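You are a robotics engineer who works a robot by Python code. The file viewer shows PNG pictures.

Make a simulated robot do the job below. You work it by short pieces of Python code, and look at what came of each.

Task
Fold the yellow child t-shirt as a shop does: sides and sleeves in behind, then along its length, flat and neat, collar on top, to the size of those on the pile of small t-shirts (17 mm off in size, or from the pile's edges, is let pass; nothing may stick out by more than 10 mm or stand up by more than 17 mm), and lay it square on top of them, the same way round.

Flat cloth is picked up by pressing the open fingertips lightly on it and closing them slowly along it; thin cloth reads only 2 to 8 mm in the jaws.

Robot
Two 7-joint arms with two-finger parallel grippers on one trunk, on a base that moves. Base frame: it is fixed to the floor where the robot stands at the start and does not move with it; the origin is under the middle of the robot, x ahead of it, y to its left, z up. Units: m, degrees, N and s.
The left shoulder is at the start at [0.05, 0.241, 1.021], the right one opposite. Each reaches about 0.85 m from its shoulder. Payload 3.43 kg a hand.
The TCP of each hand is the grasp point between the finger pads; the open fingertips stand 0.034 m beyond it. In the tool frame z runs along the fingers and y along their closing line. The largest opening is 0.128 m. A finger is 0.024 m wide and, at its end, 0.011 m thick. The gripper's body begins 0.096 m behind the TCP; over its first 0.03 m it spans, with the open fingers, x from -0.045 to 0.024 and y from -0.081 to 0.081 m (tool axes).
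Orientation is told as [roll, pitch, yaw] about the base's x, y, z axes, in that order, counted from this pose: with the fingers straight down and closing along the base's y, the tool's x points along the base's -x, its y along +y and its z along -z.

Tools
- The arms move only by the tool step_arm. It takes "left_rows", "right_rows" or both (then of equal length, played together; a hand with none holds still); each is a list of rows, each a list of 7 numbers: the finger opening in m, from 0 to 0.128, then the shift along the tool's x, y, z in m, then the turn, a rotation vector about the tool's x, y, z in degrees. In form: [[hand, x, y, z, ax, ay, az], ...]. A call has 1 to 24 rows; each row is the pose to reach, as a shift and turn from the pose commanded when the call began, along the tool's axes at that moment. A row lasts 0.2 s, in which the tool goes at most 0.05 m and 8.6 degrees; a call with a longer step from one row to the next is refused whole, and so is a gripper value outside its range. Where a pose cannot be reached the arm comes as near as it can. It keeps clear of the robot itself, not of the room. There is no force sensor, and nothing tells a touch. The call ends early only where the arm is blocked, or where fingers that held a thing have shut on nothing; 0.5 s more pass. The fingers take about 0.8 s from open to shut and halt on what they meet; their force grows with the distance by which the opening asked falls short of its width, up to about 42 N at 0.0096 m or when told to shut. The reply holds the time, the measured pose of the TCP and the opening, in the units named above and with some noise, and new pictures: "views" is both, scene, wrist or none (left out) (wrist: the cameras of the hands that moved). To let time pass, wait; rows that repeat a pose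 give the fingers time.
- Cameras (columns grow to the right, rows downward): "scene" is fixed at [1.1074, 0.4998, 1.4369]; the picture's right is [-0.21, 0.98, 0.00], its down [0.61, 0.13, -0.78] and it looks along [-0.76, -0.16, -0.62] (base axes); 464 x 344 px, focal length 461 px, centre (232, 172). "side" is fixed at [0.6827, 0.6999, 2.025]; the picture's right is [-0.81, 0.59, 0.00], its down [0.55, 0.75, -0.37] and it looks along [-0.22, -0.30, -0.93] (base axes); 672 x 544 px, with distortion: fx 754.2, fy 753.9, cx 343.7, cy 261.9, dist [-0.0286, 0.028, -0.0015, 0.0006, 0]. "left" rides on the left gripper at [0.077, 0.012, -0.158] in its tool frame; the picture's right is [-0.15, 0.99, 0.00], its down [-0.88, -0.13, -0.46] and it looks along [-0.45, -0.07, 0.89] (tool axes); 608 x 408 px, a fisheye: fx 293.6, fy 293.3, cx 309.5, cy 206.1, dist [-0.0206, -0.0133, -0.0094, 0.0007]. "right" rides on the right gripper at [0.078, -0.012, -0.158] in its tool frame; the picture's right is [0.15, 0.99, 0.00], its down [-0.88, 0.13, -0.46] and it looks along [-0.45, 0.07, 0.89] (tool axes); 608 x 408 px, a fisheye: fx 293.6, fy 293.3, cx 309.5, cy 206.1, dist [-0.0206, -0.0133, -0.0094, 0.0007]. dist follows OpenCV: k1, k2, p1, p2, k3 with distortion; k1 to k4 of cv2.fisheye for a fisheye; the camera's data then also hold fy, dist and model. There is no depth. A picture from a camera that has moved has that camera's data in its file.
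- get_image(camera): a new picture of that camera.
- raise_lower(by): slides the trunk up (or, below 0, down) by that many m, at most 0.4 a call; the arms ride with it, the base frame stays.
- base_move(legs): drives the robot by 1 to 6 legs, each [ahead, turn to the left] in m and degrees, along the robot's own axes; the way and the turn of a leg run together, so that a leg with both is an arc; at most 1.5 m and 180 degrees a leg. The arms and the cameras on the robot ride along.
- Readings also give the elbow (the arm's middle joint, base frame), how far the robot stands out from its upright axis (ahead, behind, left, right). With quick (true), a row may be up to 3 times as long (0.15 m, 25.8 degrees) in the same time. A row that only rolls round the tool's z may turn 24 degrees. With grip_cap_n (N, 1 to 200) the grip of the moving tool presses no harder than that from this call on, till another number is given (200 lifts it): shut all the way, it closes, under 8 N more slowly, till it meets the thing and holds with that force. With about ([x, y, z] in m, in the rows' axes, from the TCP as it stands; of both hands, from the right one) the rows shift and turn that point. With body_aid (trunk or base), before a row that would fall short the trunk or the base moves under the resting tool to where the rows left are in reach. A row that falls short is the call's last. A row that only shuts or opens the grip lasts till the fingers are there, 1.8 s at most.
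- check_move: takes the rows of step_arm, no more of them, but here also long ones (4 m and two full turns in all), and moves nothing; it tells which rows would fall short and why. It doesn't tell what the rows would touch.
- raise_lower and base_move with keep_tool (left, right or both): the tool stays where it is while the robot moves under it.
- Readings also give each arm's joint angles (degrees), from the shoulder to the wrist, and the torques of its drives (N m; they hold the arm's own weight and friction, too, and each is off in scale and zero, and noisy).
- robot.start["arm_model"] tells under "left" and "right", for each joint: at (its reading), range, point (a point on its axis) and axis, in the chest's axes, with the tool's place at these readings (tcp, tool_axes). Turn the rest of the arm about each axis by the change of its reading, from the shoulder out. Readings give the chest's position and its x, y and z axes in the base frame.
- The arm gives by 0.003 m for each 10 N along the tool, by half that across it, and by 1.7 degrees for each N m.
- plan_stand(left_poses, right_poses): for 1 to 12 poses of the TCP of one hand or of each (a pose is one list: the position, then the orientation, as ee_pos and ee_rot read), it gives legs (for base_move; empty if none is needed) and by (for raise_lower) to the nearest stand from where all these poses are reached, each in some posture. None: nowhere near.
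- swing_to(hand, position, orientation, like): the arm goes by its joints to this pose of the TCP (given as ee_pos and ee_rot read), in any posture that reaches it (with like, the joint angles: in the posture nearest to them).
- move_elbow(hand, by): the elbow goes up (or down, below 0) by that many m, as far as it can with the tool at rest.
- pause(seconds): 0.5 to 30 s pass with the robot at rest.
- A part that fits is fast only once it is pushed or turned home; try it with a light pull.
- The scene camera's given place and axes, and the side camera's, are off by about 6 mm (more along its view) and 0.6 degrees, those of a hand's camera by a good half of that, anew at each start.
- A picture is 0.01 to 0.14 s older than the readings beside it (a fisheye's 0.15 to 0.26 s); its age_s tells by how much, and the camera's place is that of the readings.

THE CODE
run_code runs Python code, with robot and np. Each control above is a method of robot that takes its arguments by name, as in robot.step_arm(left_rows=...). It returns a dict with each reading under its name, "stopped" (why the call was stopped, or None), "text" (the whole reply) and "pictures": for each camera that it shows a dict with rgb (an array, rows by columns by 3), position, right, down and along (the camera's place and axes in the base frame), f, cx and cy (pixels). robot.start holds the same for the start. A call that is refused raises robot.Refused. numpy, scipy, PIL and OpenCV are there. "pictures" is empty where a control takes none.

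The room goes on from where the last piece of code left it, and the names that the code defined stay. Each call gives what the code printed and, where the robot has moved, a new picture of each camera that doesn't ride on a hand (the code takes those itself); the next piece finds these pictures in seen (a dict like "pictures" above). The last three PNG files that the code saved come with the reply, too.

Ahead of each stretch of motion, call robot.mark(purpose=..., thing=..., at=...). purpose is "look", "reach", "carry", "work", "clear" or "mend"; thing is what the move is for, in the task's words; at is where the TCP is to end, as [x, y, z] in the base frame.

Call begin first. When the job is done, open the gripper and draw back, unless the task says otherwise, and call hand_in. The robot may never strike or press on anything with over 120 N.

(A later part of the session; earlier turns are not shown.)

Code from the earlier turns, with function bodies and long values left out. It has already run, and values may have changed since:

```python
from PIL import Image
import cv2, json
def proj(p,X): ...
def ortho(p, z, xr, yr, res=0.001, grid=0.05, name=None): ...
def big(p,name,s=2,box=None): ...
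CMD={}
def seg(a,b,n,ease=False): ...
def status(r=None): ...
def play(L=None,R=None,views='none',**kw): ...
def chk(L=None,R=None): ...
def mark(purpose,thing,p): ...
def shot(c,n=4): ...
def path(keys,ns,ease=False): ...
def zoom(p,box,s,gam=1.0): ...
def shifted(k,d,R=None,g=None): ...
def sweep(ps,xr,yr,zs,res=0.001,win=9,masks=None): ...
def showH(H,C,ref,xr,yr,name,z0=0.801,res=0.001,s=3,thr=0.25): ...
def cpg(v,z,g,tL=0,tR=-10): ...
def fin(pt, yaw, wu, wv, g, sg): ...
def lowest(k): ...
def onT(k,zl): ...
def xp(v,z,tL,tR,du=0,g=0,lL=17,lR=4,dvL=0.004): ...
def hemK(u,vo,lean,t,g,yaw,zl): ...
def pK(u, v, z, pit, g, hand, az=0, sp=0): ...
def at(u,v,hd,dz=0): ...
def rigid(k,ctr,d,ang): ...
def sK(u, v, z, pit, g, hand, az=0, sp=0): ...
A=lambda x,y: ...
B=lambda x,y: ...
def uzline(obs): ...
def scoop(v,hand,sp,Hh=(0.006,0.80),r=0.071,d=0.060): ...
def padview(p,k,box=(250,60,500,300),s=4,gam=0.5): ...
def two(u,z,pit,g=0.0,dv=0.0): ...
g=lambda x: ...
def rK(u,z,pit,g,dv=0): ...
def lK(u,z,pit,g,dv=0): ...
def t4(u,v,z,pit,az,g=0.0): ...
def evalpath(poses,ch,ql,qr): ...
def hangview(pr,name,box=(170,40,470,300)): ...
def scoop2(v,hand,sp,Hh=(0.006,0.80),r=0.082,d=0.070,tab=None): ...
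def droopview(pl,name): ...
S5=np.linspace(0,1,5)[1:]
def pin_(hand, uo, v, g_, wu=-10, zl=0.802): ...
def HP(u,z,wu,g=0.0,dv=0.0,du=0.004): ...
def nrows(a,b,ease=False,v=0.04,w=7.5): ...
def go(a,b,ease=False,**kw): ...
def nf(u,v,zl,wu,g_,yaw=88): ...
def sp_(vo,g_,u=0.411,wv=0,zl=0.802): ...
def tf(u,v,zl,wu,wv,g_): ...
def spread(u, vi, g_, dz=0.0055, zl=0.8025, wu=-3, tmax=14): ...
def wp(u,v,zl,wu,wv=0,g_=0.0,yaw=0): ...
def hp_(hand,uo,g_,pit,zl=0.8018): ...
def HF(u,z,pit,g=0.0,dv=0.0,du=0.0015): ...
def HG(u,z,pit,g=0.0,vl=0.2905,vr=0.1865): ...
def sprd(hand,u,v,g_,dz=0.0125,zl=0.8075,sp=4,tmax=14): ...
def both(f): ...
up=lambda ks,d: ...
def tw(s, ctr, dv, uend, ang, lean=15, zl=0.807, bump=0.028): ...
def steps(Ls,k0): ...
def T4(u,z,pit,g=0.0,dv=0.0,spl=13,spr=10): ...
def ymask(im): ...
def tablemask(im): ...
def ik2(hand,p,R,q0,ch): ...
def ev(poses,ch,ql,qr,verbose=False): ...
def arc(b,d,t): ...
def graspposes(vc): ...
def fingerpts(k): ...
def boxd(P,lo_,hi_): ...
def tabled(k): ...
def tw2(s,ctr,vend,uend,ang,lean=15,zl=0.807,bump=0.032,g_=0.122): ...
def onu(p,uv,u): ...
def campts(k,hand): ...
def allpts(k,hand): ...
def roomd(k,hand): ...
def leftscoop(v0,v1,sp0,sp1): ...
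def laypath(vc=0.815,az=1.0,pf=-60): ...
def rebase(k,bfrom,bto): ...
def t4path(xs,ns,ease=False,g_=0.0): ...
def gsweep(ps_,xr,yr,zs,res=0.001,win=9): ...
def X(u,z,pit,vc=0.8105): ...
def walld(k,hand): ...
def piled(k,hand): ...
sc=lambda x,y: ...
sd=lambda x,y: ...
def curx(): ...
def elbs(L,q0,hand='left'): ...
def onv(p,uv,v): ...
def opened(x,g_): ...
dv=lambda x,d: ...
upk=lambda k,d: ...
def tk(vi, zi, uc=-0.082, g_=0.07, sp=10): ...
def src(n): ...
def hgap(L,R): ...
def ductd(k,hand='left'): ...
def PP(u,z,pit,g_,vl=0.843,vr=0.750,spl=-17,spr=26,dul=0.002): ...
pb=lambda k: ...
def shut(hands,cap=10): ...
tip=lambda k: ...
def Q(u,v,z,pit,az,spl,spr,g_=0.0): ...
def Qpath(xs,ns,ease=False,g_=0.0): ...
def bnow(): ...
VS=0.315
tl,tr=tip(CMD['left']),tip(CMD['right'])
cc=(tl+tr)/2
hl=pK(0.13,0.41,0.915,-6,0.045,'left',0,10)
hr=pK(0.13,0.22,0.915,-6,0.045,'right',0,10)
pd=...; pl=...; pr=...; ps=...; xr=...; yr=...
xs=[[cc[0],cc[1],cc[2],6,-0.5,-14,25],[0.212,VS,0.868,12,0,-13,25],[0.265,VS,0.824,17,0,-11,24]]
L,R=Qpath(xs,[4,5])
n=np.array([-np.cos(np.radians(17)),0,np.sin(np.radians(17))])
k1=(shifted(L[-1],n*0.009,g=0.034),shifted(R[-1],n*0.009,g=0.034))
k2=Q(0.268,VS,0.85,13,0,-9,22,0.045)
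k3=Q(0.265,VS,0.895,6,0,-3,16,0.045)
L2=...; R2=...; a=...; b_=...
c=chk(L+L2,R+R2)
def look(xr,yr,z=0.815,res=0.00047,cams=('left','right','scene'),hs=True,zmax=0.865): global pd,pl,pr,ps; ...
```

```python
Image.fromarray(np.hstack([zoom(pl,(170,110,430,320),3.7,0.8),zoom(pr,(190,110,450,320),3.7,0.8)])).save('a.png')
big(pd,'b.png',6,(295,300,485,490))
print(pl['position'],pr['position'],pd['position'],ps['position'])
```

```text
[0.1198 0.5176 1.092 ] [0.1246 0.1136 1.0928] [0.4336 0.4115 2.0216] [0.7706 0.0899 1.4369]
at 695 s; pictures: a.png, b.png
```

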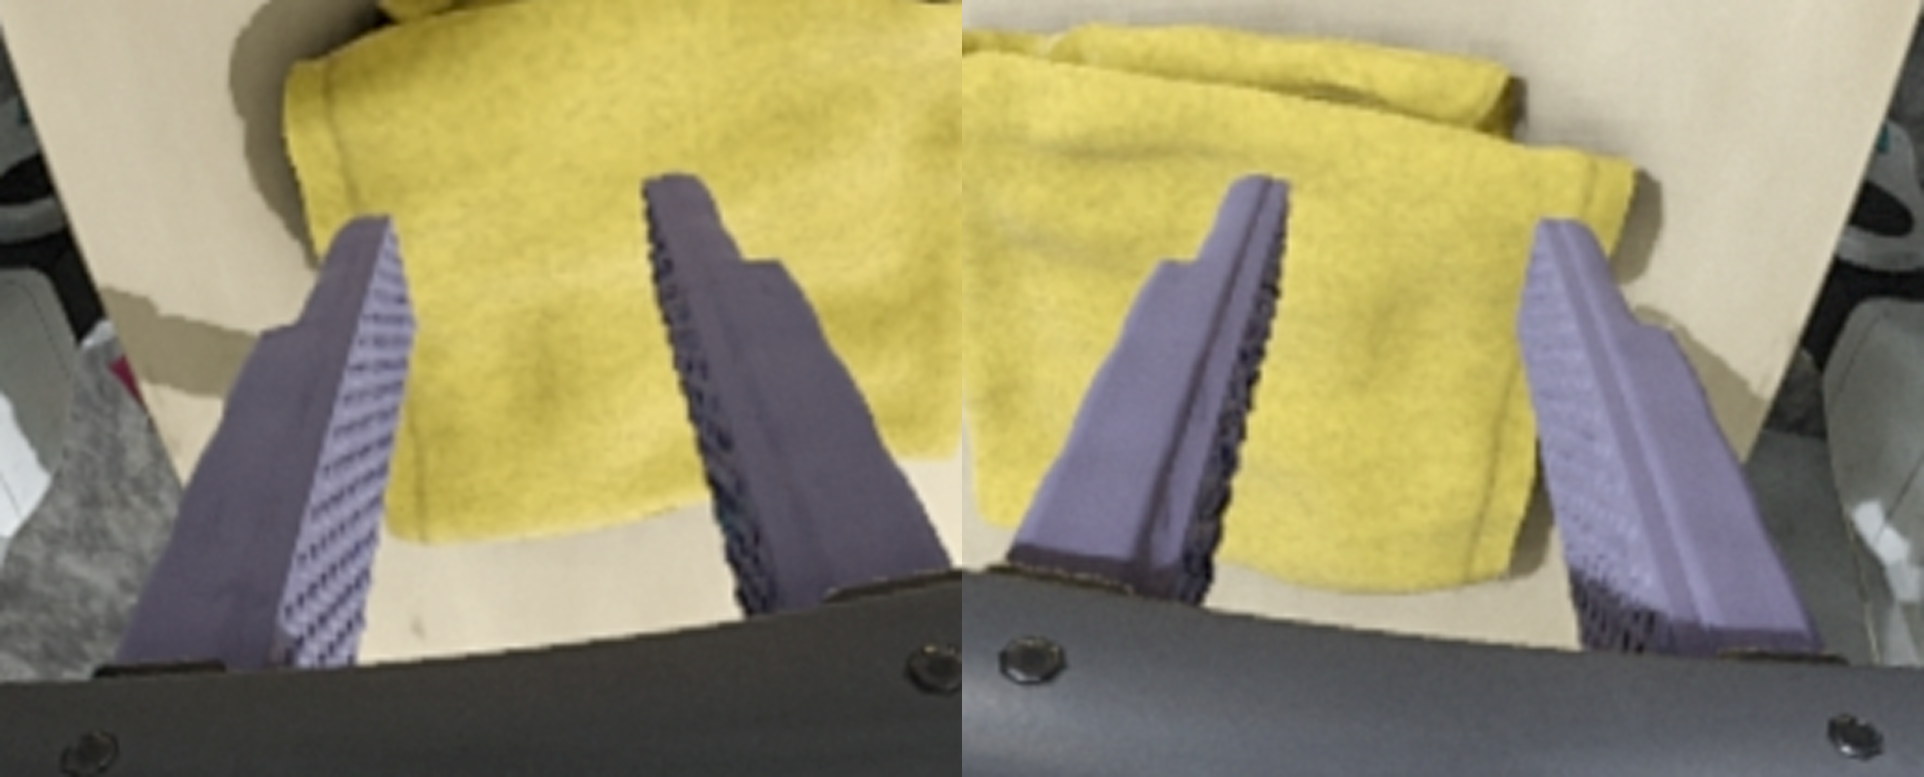

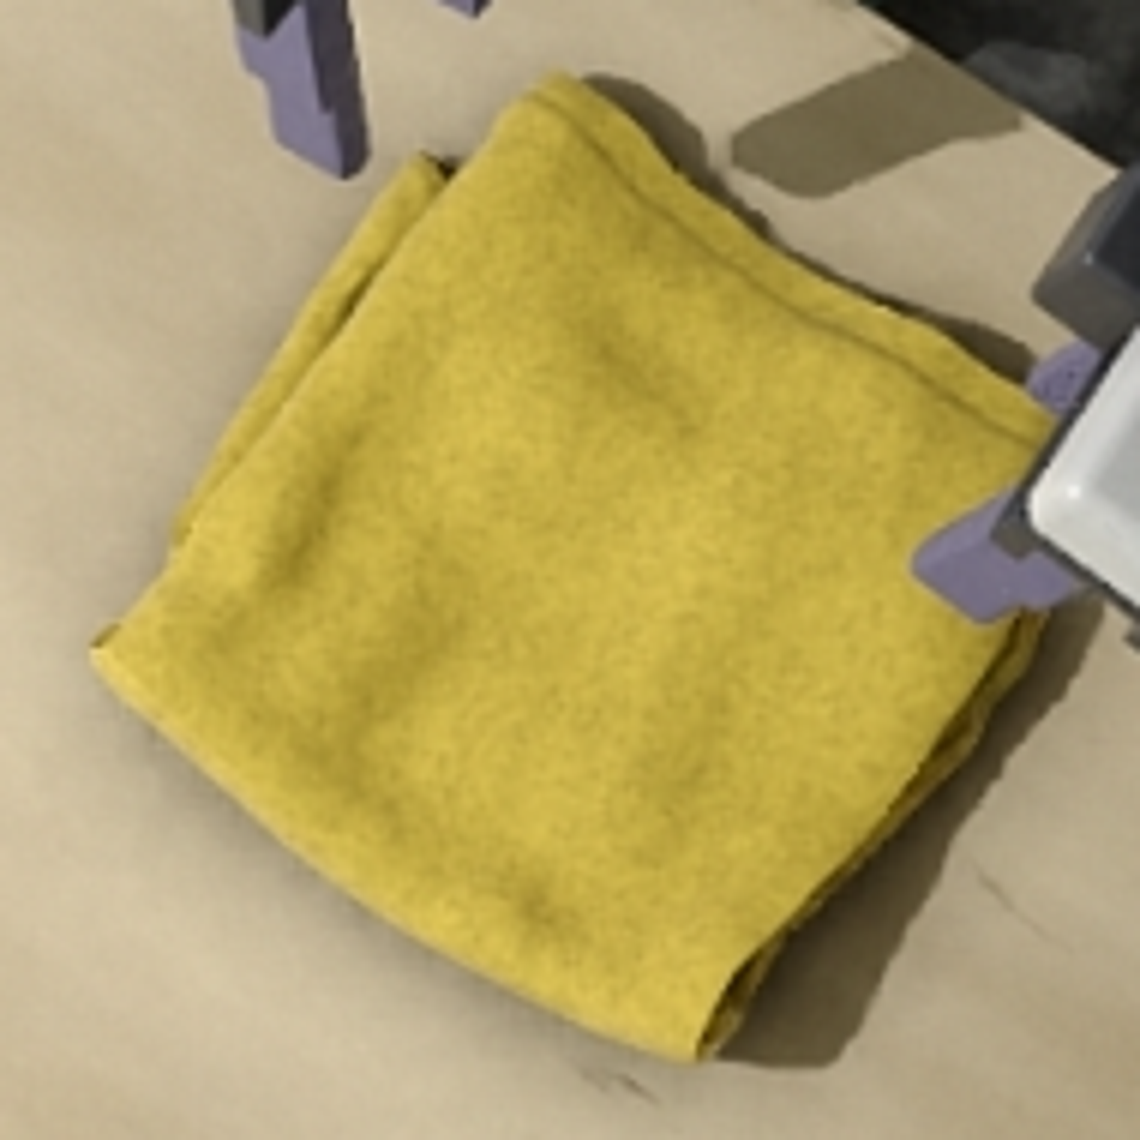

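```python
def pn(hand,uo,v,g_,pit,sp=6,zl=0.802): return onT(sK(uo,v,0.805,pit,g_,hand,0,sp),zl)
VL,VR=0.396,0.260
l0=pn('left',0.058,VL,0.043,-11); r0=pn('right',0.058,VR,0.043,-11)
ls=[pn('left',0.058+0.028*s,VL,0.043-0.032*s,-11+2*s) for s in S5]; rs=[pn('right',0.058+0.028*s,VR,0.043-0.032*s,-11+2*s) for s in S5]
L,R=path([(shifted(l0,[-0.003,0,0.05]),shifted(r0,[-0.003,0,0.05])),(l0,r0)],[4,4],True); L+=ls; R+=rs
def HP(u,z,pit,g_=0.0,dv=0.0,sp=6,ds=0.0): return pK(u,VL+dv+ds,z,pit,g_,'left',0,sp),pK(u,VR+dv-ds,z,pit,g_,'right',0,sp)
lu,ru=HP(0.105,0.858,-8)
print(steps(L,CMD['left']),hgap(L,R))
c=chk(L+seg(L[-1],lu,3),R+seg(R[-1],ru,3))
if 'every row is in reach' in c['text']:
    mark('mend','yellow t-shirt: pinch the hem corners to open the lower half',(L[-1]['p']+R[-1]['p'])/2)
    r=play(L,R,grip_cap_n=200); r=shut(['left','right'],12); print(r['left_gripper_width'],r['right_gripper_width'])
    if min(r['left_gripper_width'],r['right_gripper_width'])>0.0008:
        r=play(seg(CMD['left'],lu,4,True),seg(CMD['right'],ru,4,True))
    status()
    pl=shot('left');pr=shot('right')
    Image.fromarray(np.hstack([zoom(pl,(150,30,470,300),3,0.7),zoom(pr,(150,30,470,300),3,0.7)])).save('a.png')
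```

```text
(np.float64(0.02451386923453191), np.float64(1.9320743323553695)) 0.07367042986644529
every row is in reach
0.003 0.003
left T [0.0998 0.3988 0.891 ] err [-0.4 -0.7 -0.5] rpy [  8.3  -5.9 -90.8] w 0.003 q [83.7, 32.3, -105.7, 132.0, 63.5, -75.8, 14.2] elb [0.1121 0.7148 1.183 ]
right T [0.1004 0.2569 0.8912] err [ 0.1  0.4 -0.3] rpy [-8.1 -5.8 91. ] w 0.0026 q [64.8, 32.7, -87.2, 130.8, 58.2, -90.3, 5.0] elb [ 0.0806 -0.0674  1.103 ]
t 702.4 base T [-0.214   0.3281] -0.5 chest z 1.2182 out [0.38, 0.28, 0.45, 0.45] stopped None
at 703 s; pictures: scene, side, a.png
```

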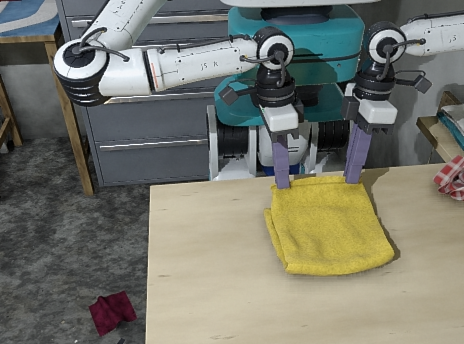

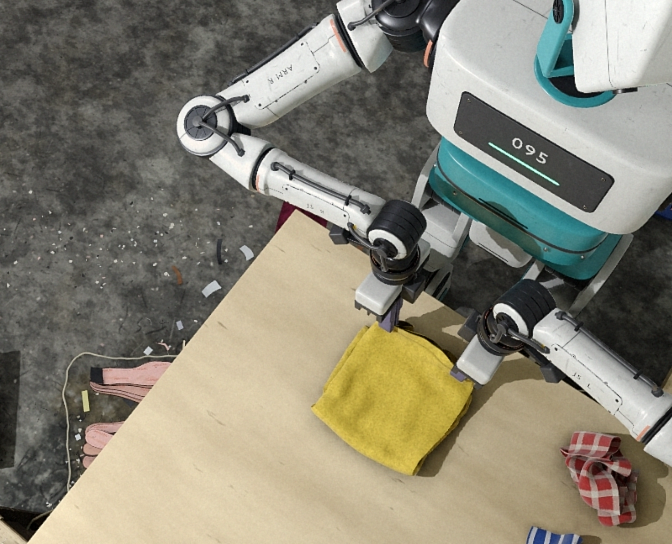

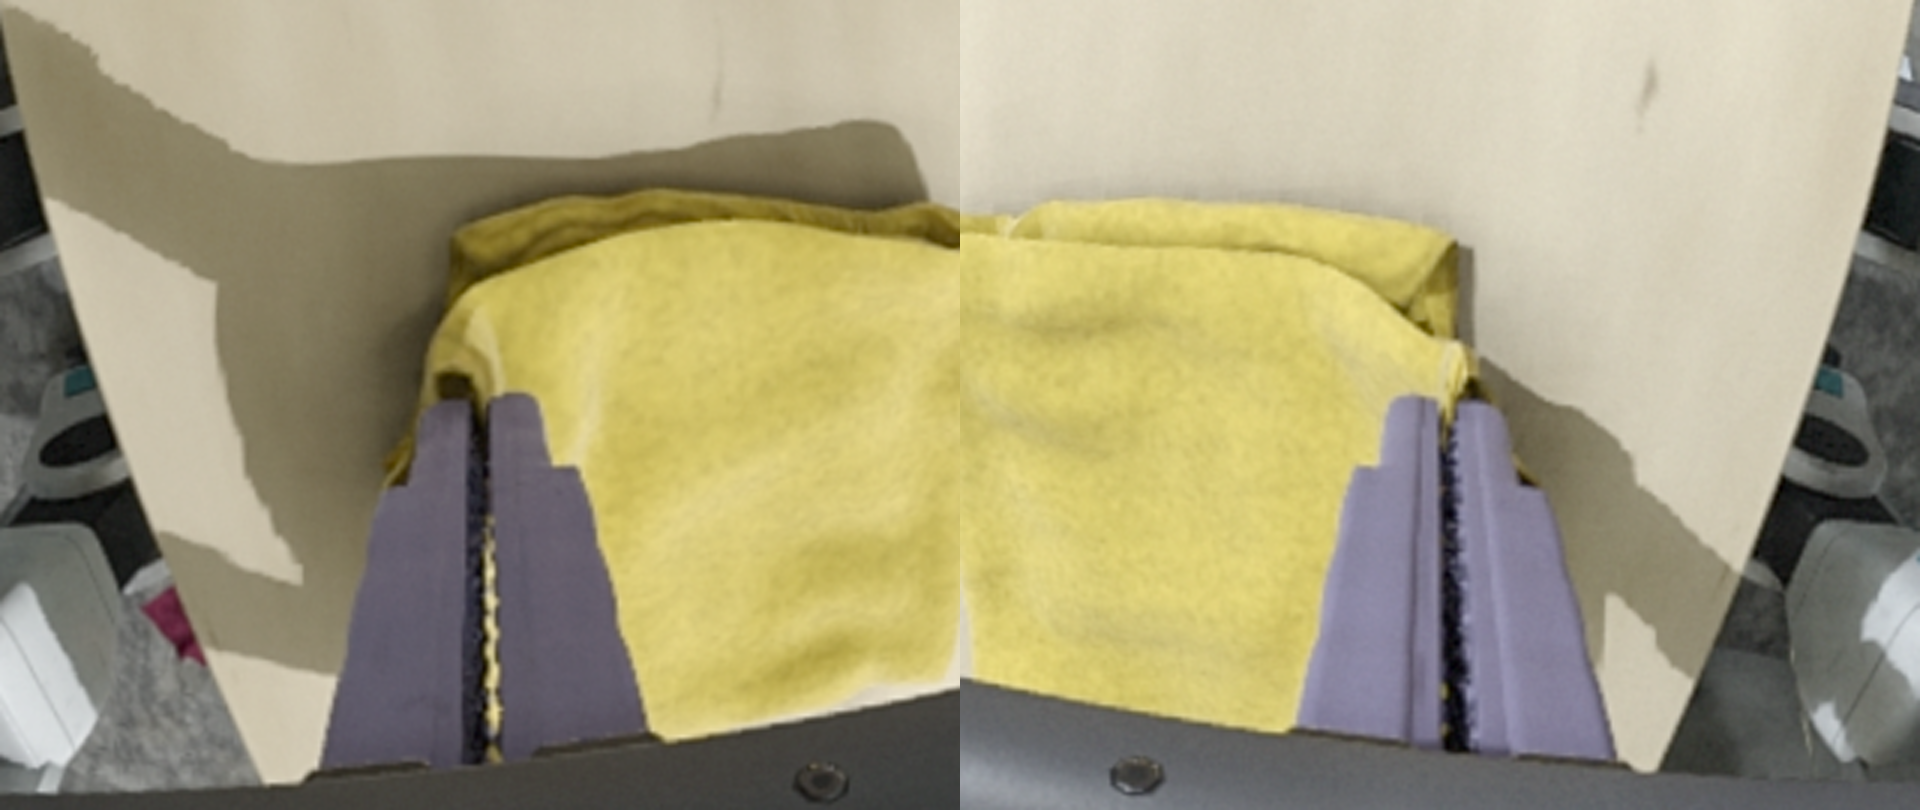

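```python
L,R=path([HP(0.165,0.935,-10),HP(0.27,0.985,-14),HP(0.375,0.95,-22),HP(0.445,0.878,-29),HP(0.478,0.828,-33)],[3,4,4,4,4])
print(steps(L,CMD['left']))
c=chk(L,R)
if 'every row is in reach' in c['text']:
    mark('mend','yellow t-shirt: lay the lower half open',(L[-1]['p']+R[-1]['p'])/2)
    r=play(L,R); status()
    look((0.04,0.54),(0.17,0.47),z=0.81,res=0.0005,cams=('side','scene','right'))
```

```text
(np.float64(0.03225259964440004), np.float64(2.000000000000001))
every row is in reach
left T [0.4593 0.3991 0.8556] err [-0.3 -0.4 -0.8] rpy [ 33.3  -5.2 -93.5] w 0.003 q [78.1, 15.9, -102.5, 64.3, 57.5, -47.5, -25.9] elb [0.1367 0.6315 1.151 ]
right T [0.4596 0.2568 0.8557] err [ 0.   0.4 -0.7] rpy [-33.2  -4.9  93.3] w 0.0026 q [68.4, 14.2, -84.2, 62.1, 47.3, -55.3, -34.6] elb [0.12  0.027 1.108]
t 706.8 base T [-0.214   0.3281] -0.5 chest z 1.218 out [0.7, 0.28, 0.38, 0.36] stopped None
at 707 s; pictures: scene, side, a.png, b.png
```

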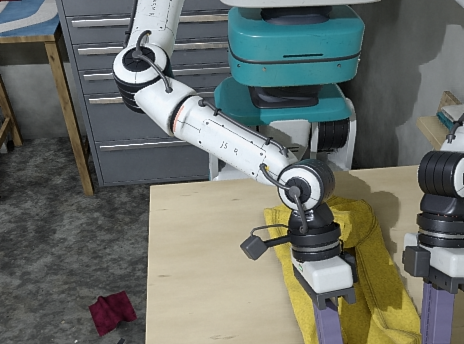

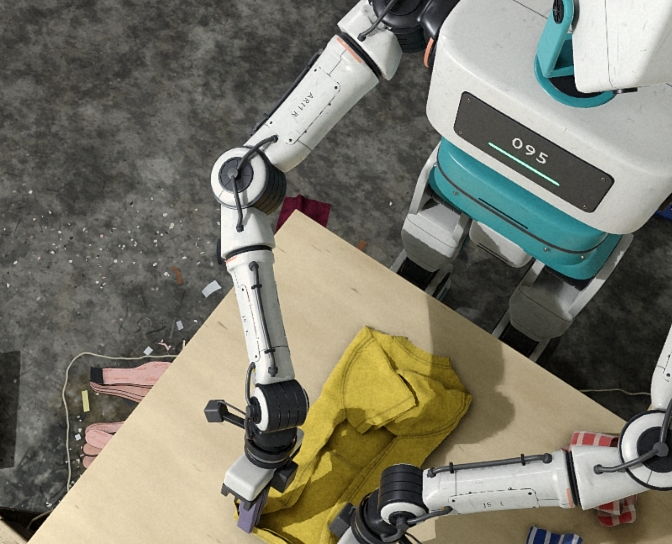

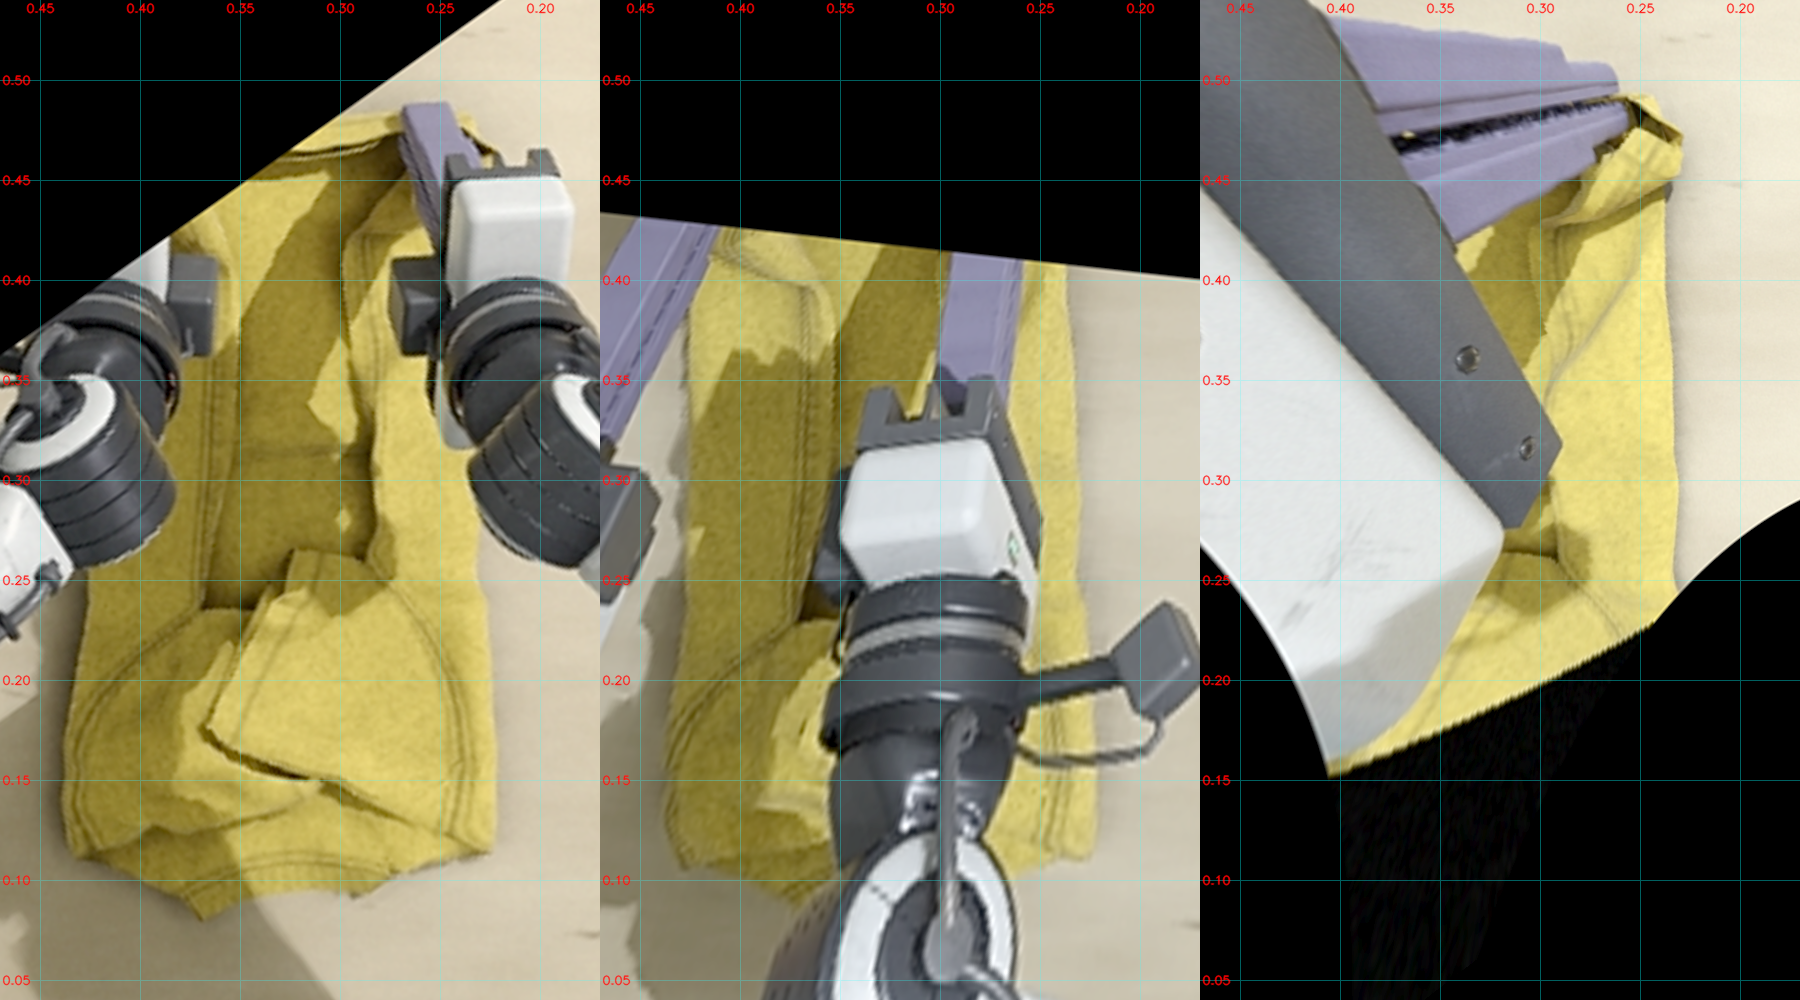

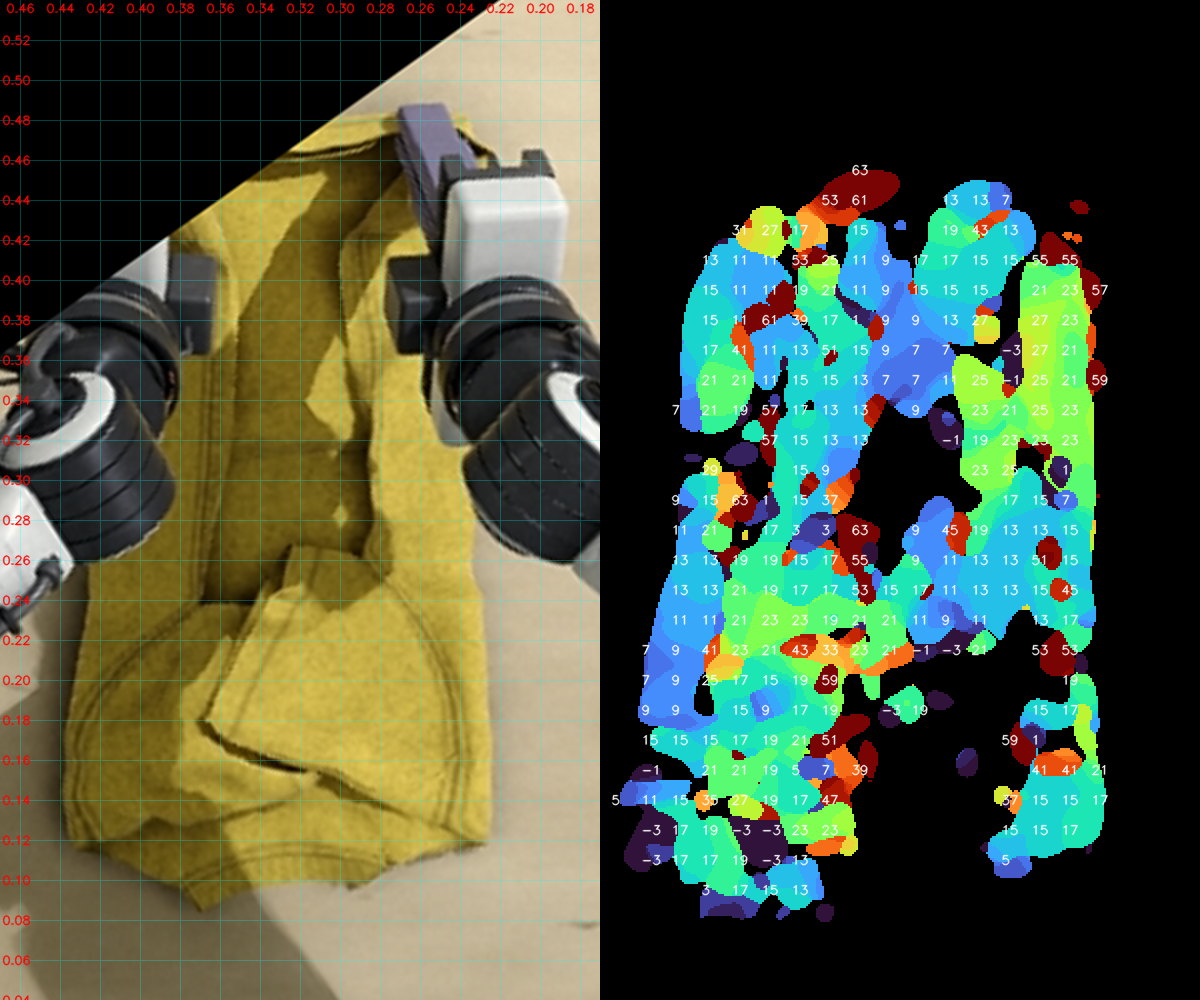

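```python
def NW(u,zl,pit,g_,dv=0.0): return onT(sK(u,VL+dv,0.81,pit,g_,'left',0,6),zl),onT(sK(u,VR-dv,0.81,pit,g_,'right',0,6),zl)
keys=[HP(0.487,0.821,-32),NW(0.481,0.8095,-30,0.026),NW(0.505,0.8085,-32,0.026),NW(0.528,0.8085,-35,0.026),NW(0.52,0.855,-32,0.026)]
hl=pK(0.30,0.44,0.915,-12,0.03,'left',0,10); hr=pK(0.30,0.21,0.915,-12,0.03,'right',0,10)
L,R=path(keys+[(hl,hr)],[2,3,2,2,2,7])
print(steps(L,CMD['left']),[round(float(lowest(k)),3) for k in L])
c=chk(L,R)
if 'every row is in reach' in c['text']:
    mark('mend','yellow t-shirt: let the hem go and wipe it flat',(keys[3][0]['p']+keys[3][1]['p'])/2)
    r=play(L,R,grip_cap_n=200); status()
    look((0.05,0.56),(0.18,0.48),z=0.812,res=0.00047,cams=('side','left','right'))
```

```text
(np.float64(0.03292155959332492), np.float64(2.9131552196970905)) [0.818, 0.814, 0.812, 0.811, 0.809, 0.809, 0.808, 0.808, 0.808, 0.832, 0.855, 0.862, 0.869, 0.877, 0.884, 0.892, 0.9, 0.908]
every row is in reach
left T [0.2926 0.4458 0.9472] err [-0.5 -0.1 -0.6] rpy [ 12.2  -9.6 -92.1] w 0.0284 q [89.8, 38.8, -97.5, 102.2, 81.4, -68.5, -25.3] elb [0.0958 0.7446 1.214 ]
right T [0.2925 0.2037 0.9474] err [-0.5 -0.4 -0.4] rpy [-12.4  -9.8  92.2] w 0.0287 q [73.8, 37.6, -76.9, 101.5, 72.3, -80.8, -29.6] elb [ 0.0824 -0.0902  1.15  ]
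t 711.0 base T [-0.214   0.3281] -0.5 chest z 1.2178 out [0.55, 0.28, 0.48, 0.48] stopped None
at 711 s; pictures: scene, side, a.png, b.png
```

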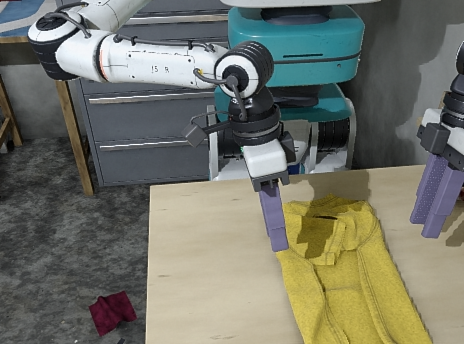

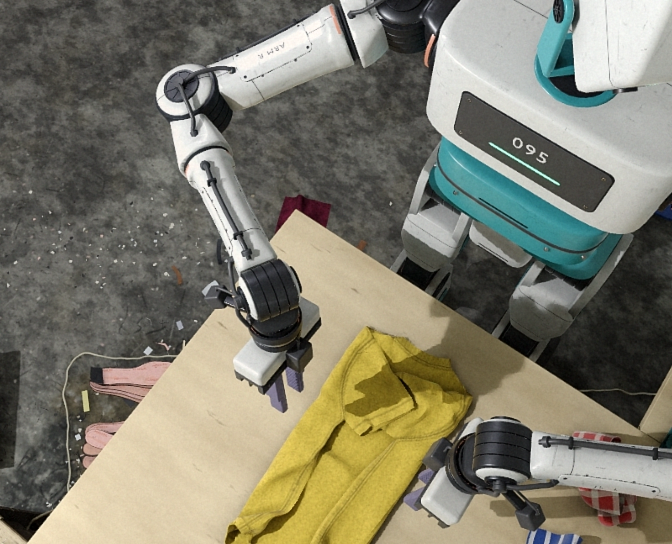

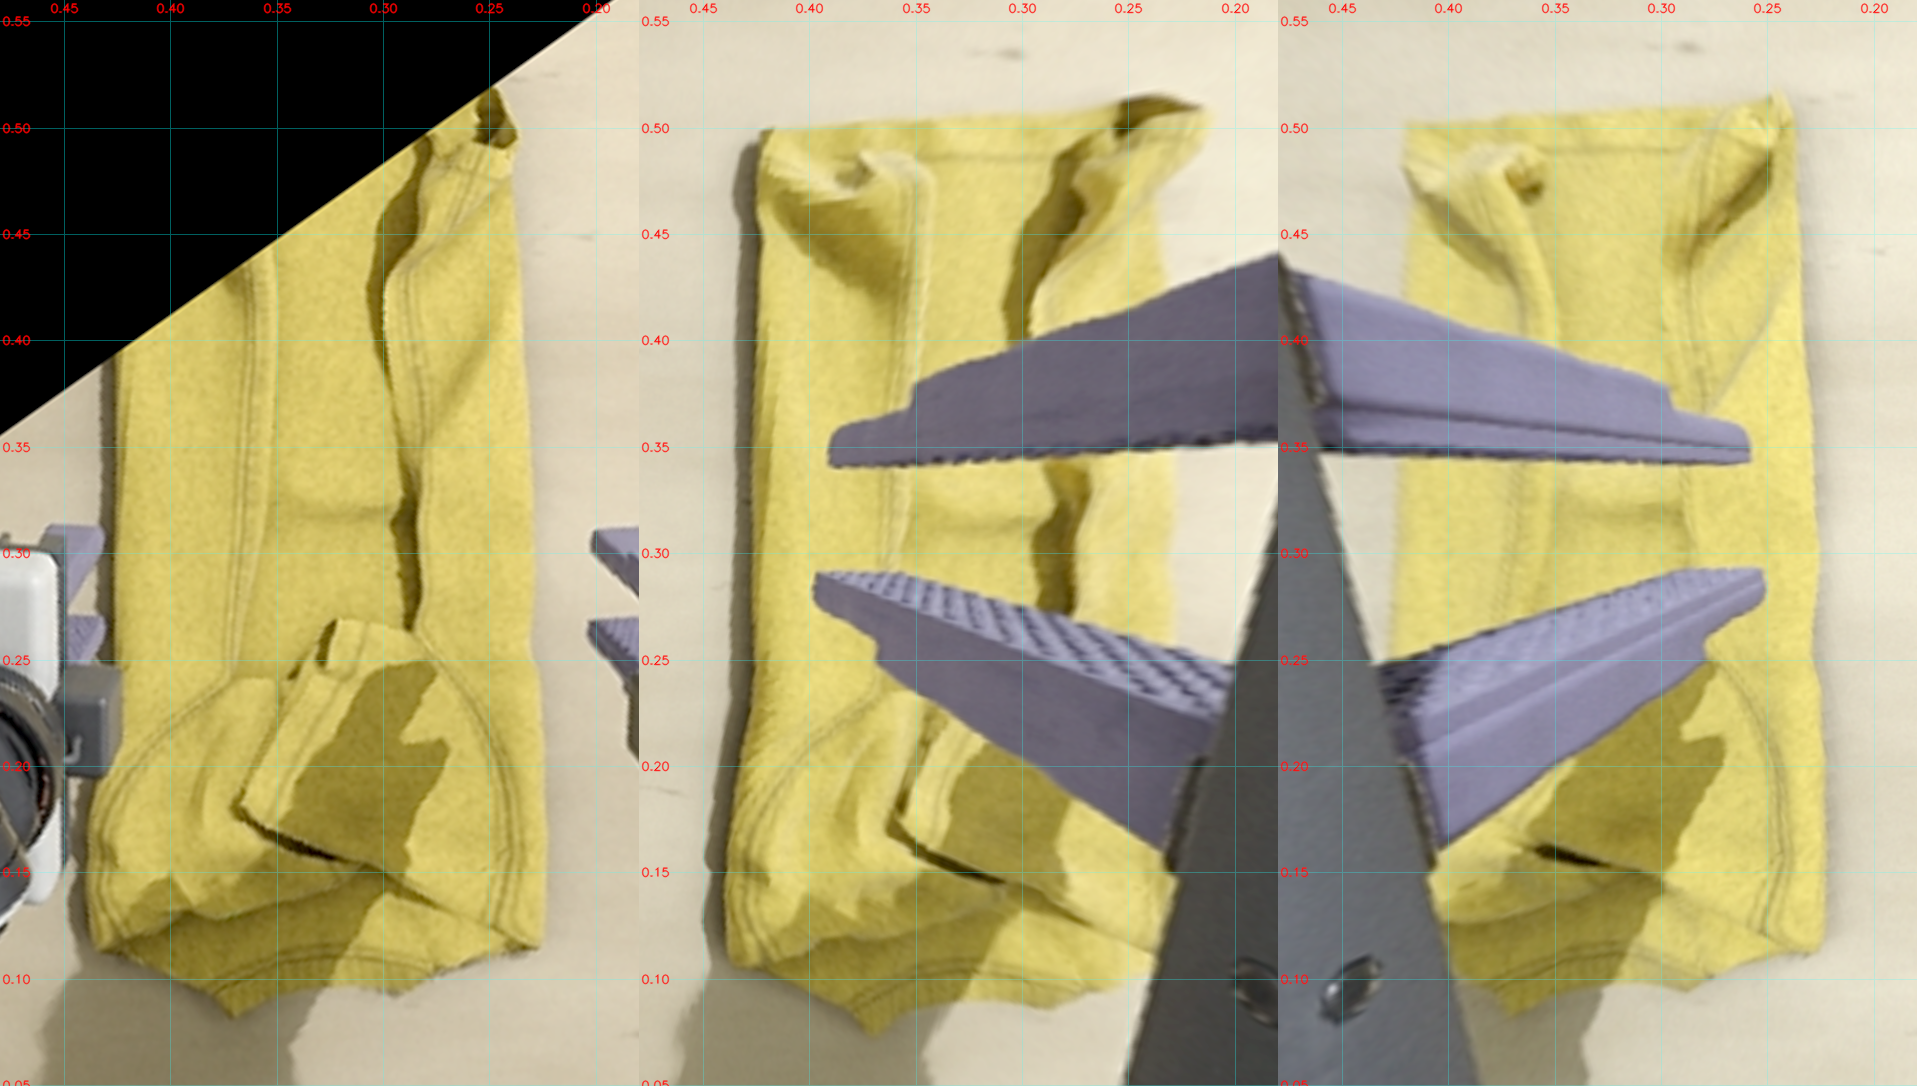

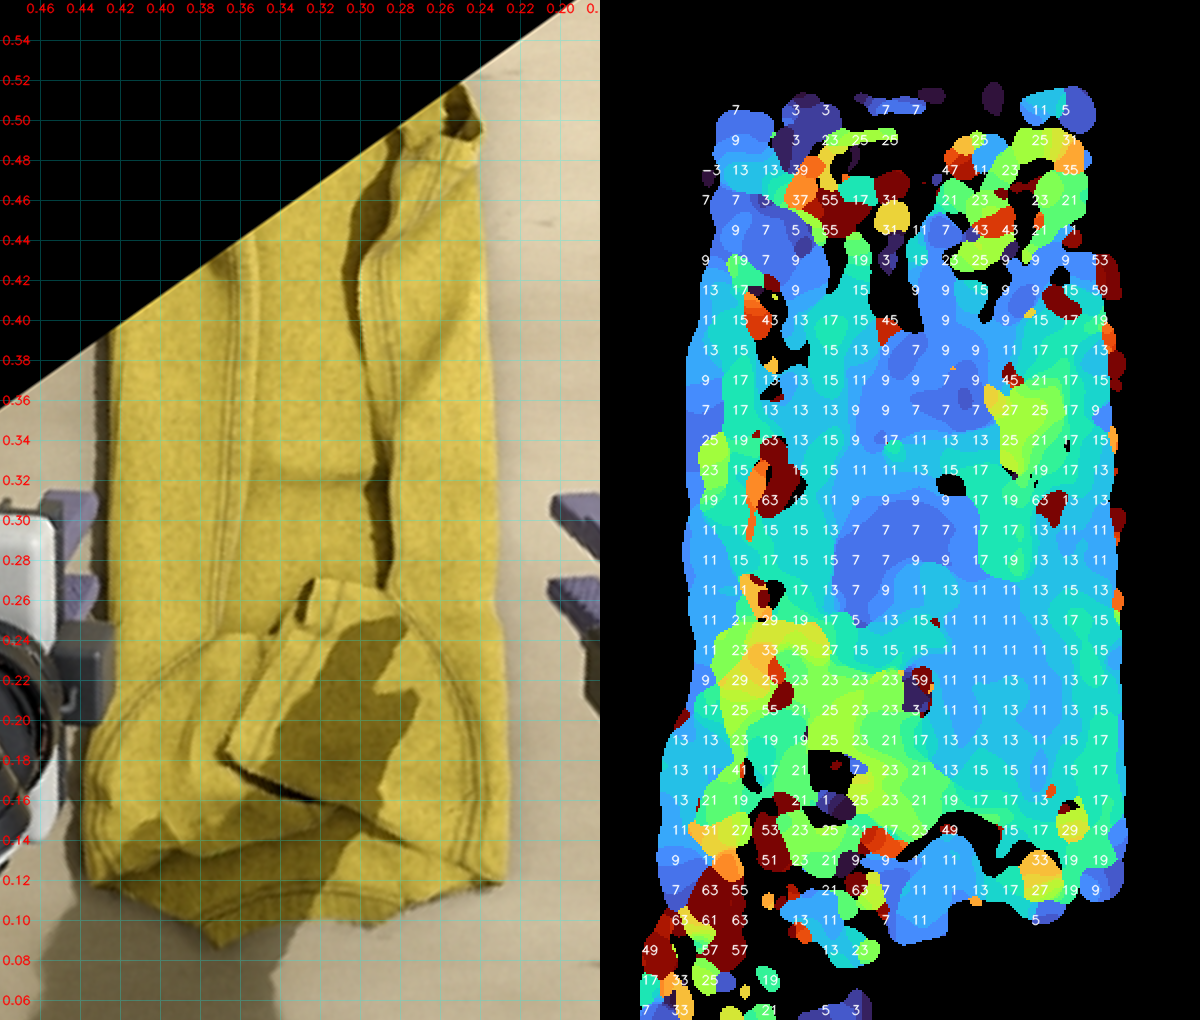

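```python
def crop(p,ctr,hw,s,gam=0.8):
    c_=proj(p,[ctr])[0]; x0=int(max(0,c_[0]-hw[0])); y0=int(max(0,c_[1]-hw[1]))
    box=(x0,y0,min(p['rgb'].shape[1],x0+2*hw[0]),min(p['rgb'].shape[0],y0+2*hw[1]))
    im=np.zeros((2*hw[1]*s,2*hw[0]*s,3),np.uint8); z=zoom(p,box,s,gam); im[:z.shape[0],:z.shape[1]]=z
    return im
Image.fromarray(np.hstack([crop(pl,(0.18,0.33,0.815),(95,100),5),crop(pr,(0.18,0.33,0.815),(95,100),5)])).save('a.png')
ps=shot('scene',12); pd=shot('side',12)
Image.fromarray(np.hstack([crop(ps,(0.18,0.33,0.815),(65,60),8),crop(pd,(0.18,0.33,0.815),(55,60),8)])).save('b.png')
```

```text
at 711 s; pictures: a.png, b.png
```

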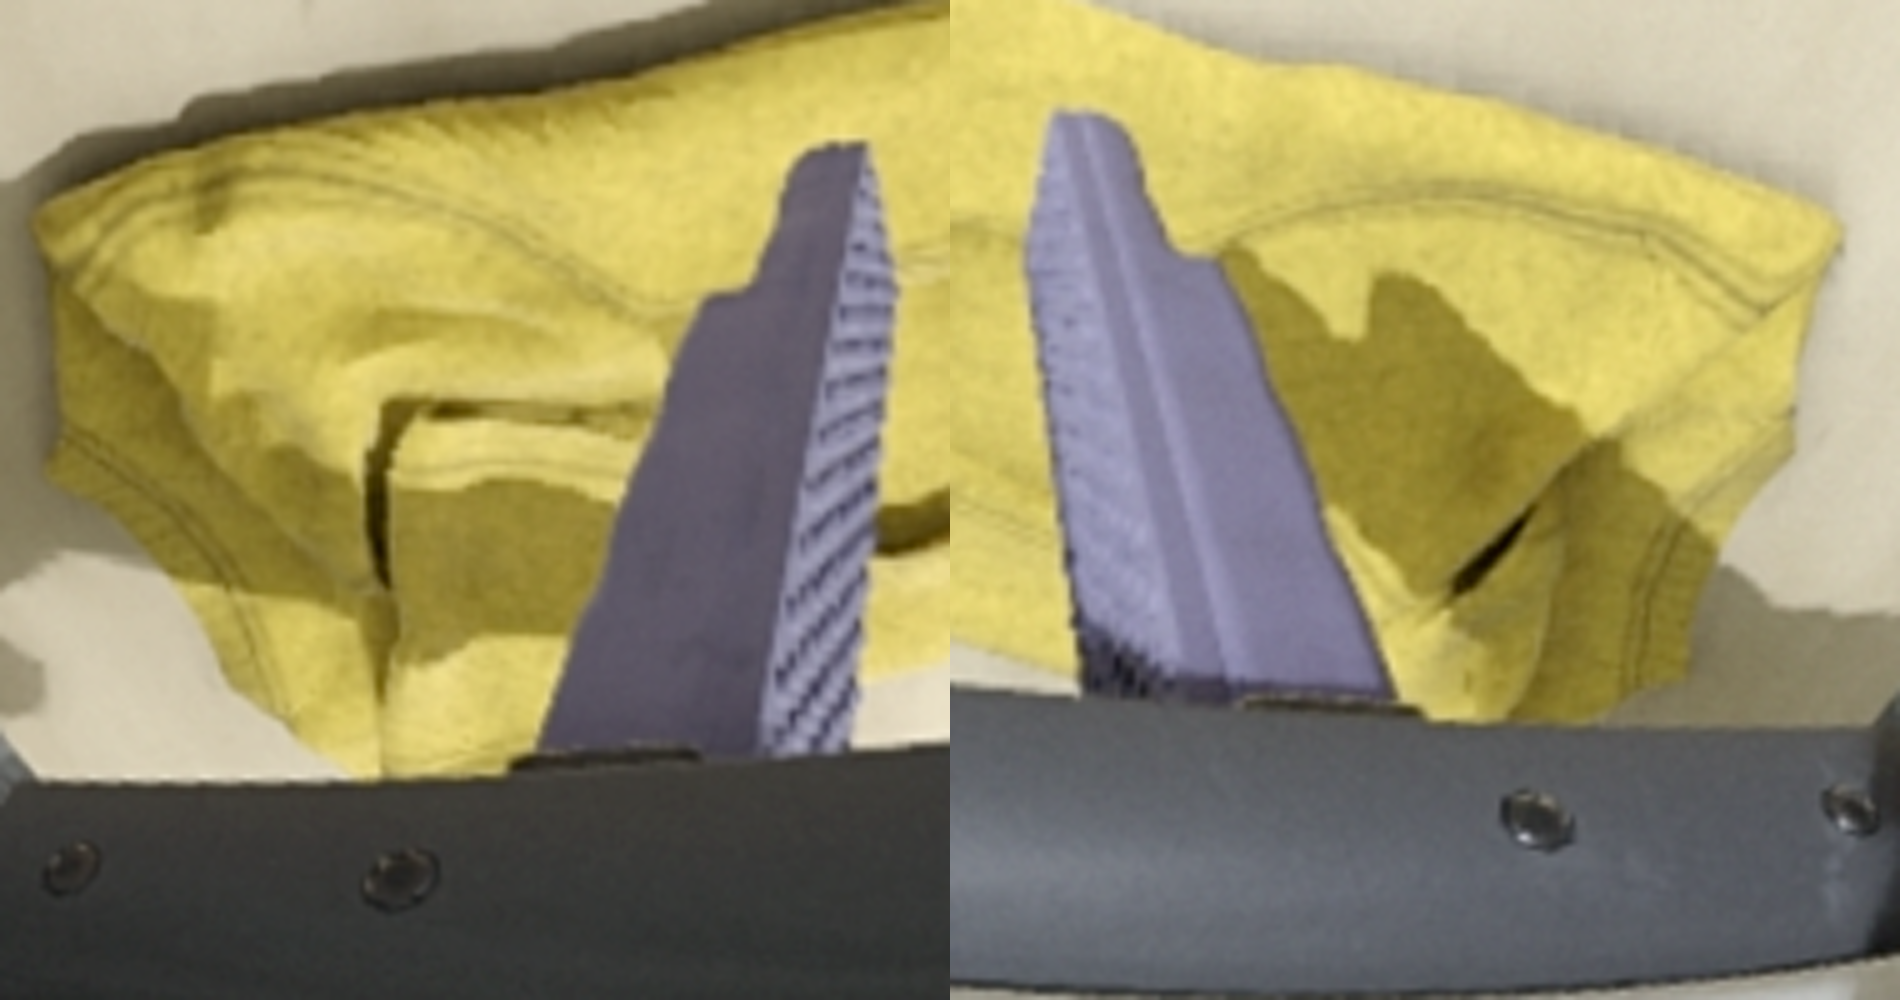

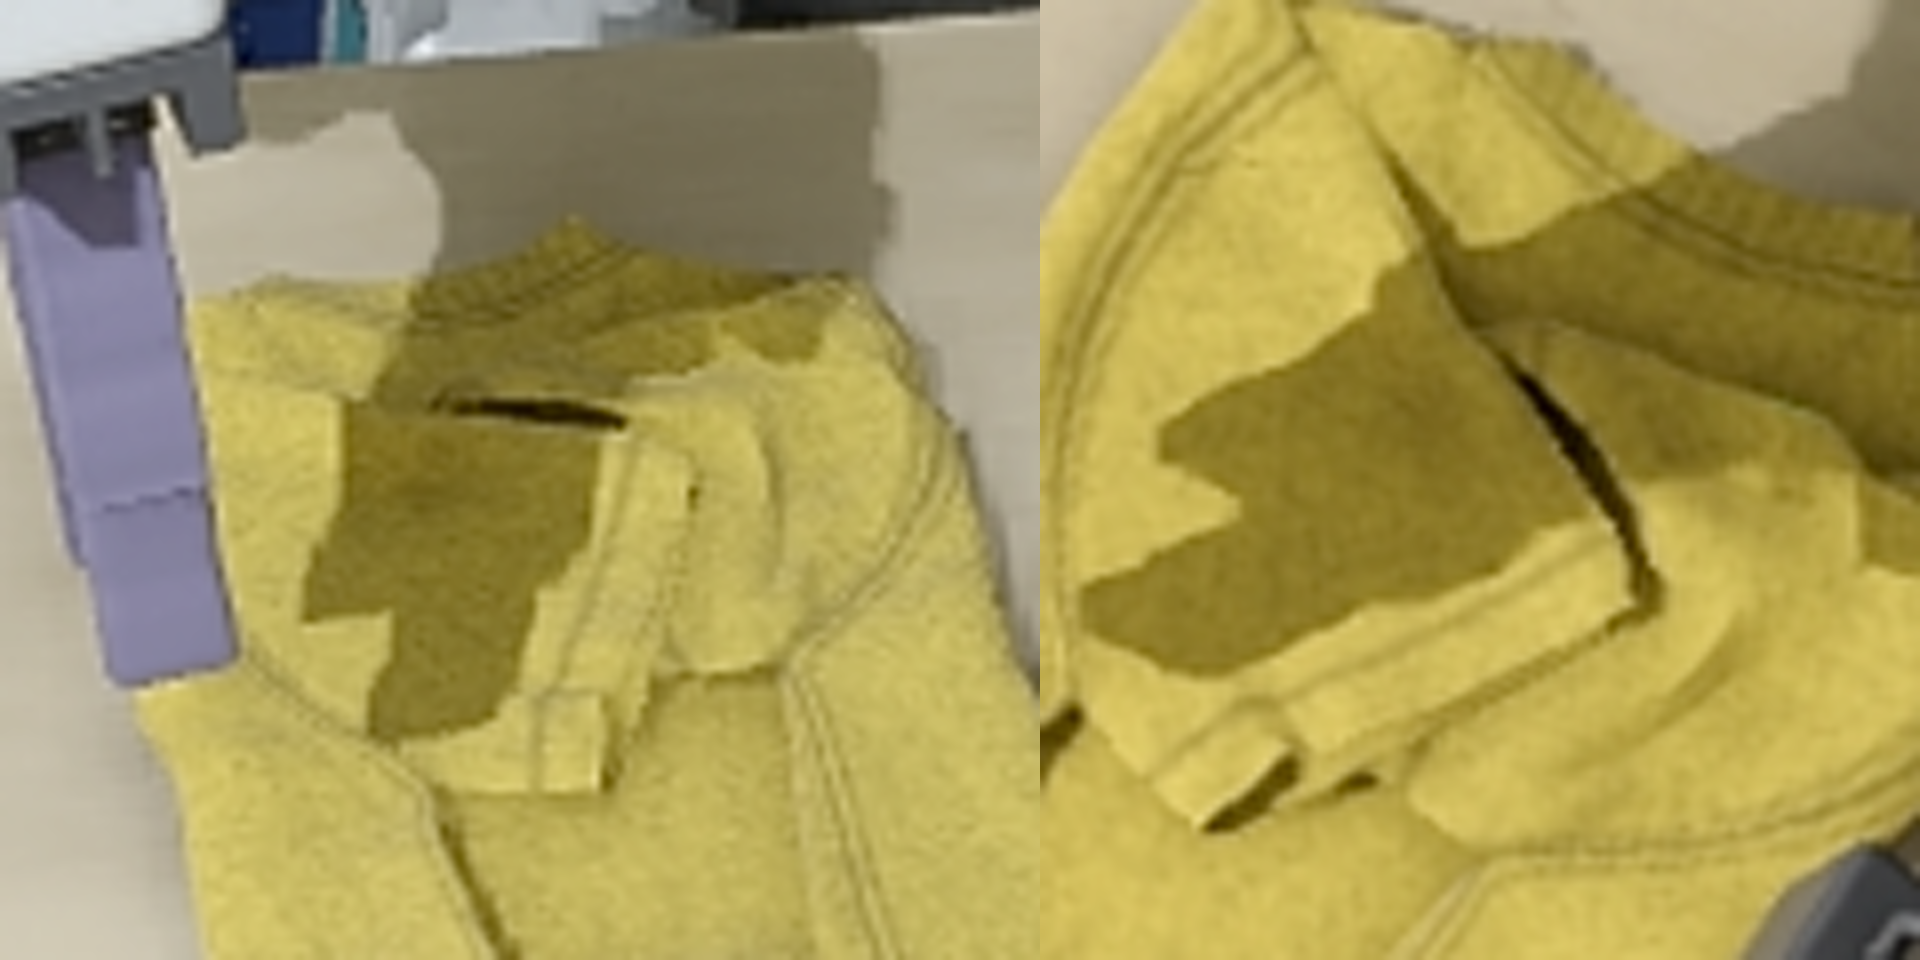

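```python
pl=shot('left',12); pr=shot('right',12)
xr=(0.11,0.23); yr=(0.28,0.40)
rows=[]
for z_ in (0.818,0.826):
    rows.append(np.hstack([ortho(p_,z_,xr,yr,res=0.00025,grid=0.02) for p_ in (pd,ps,pl,pr)]))
Image.fromarray(g(np.vstack(rows))).save('a.png')
```

```text
at 711 s; pictures: a.png
```

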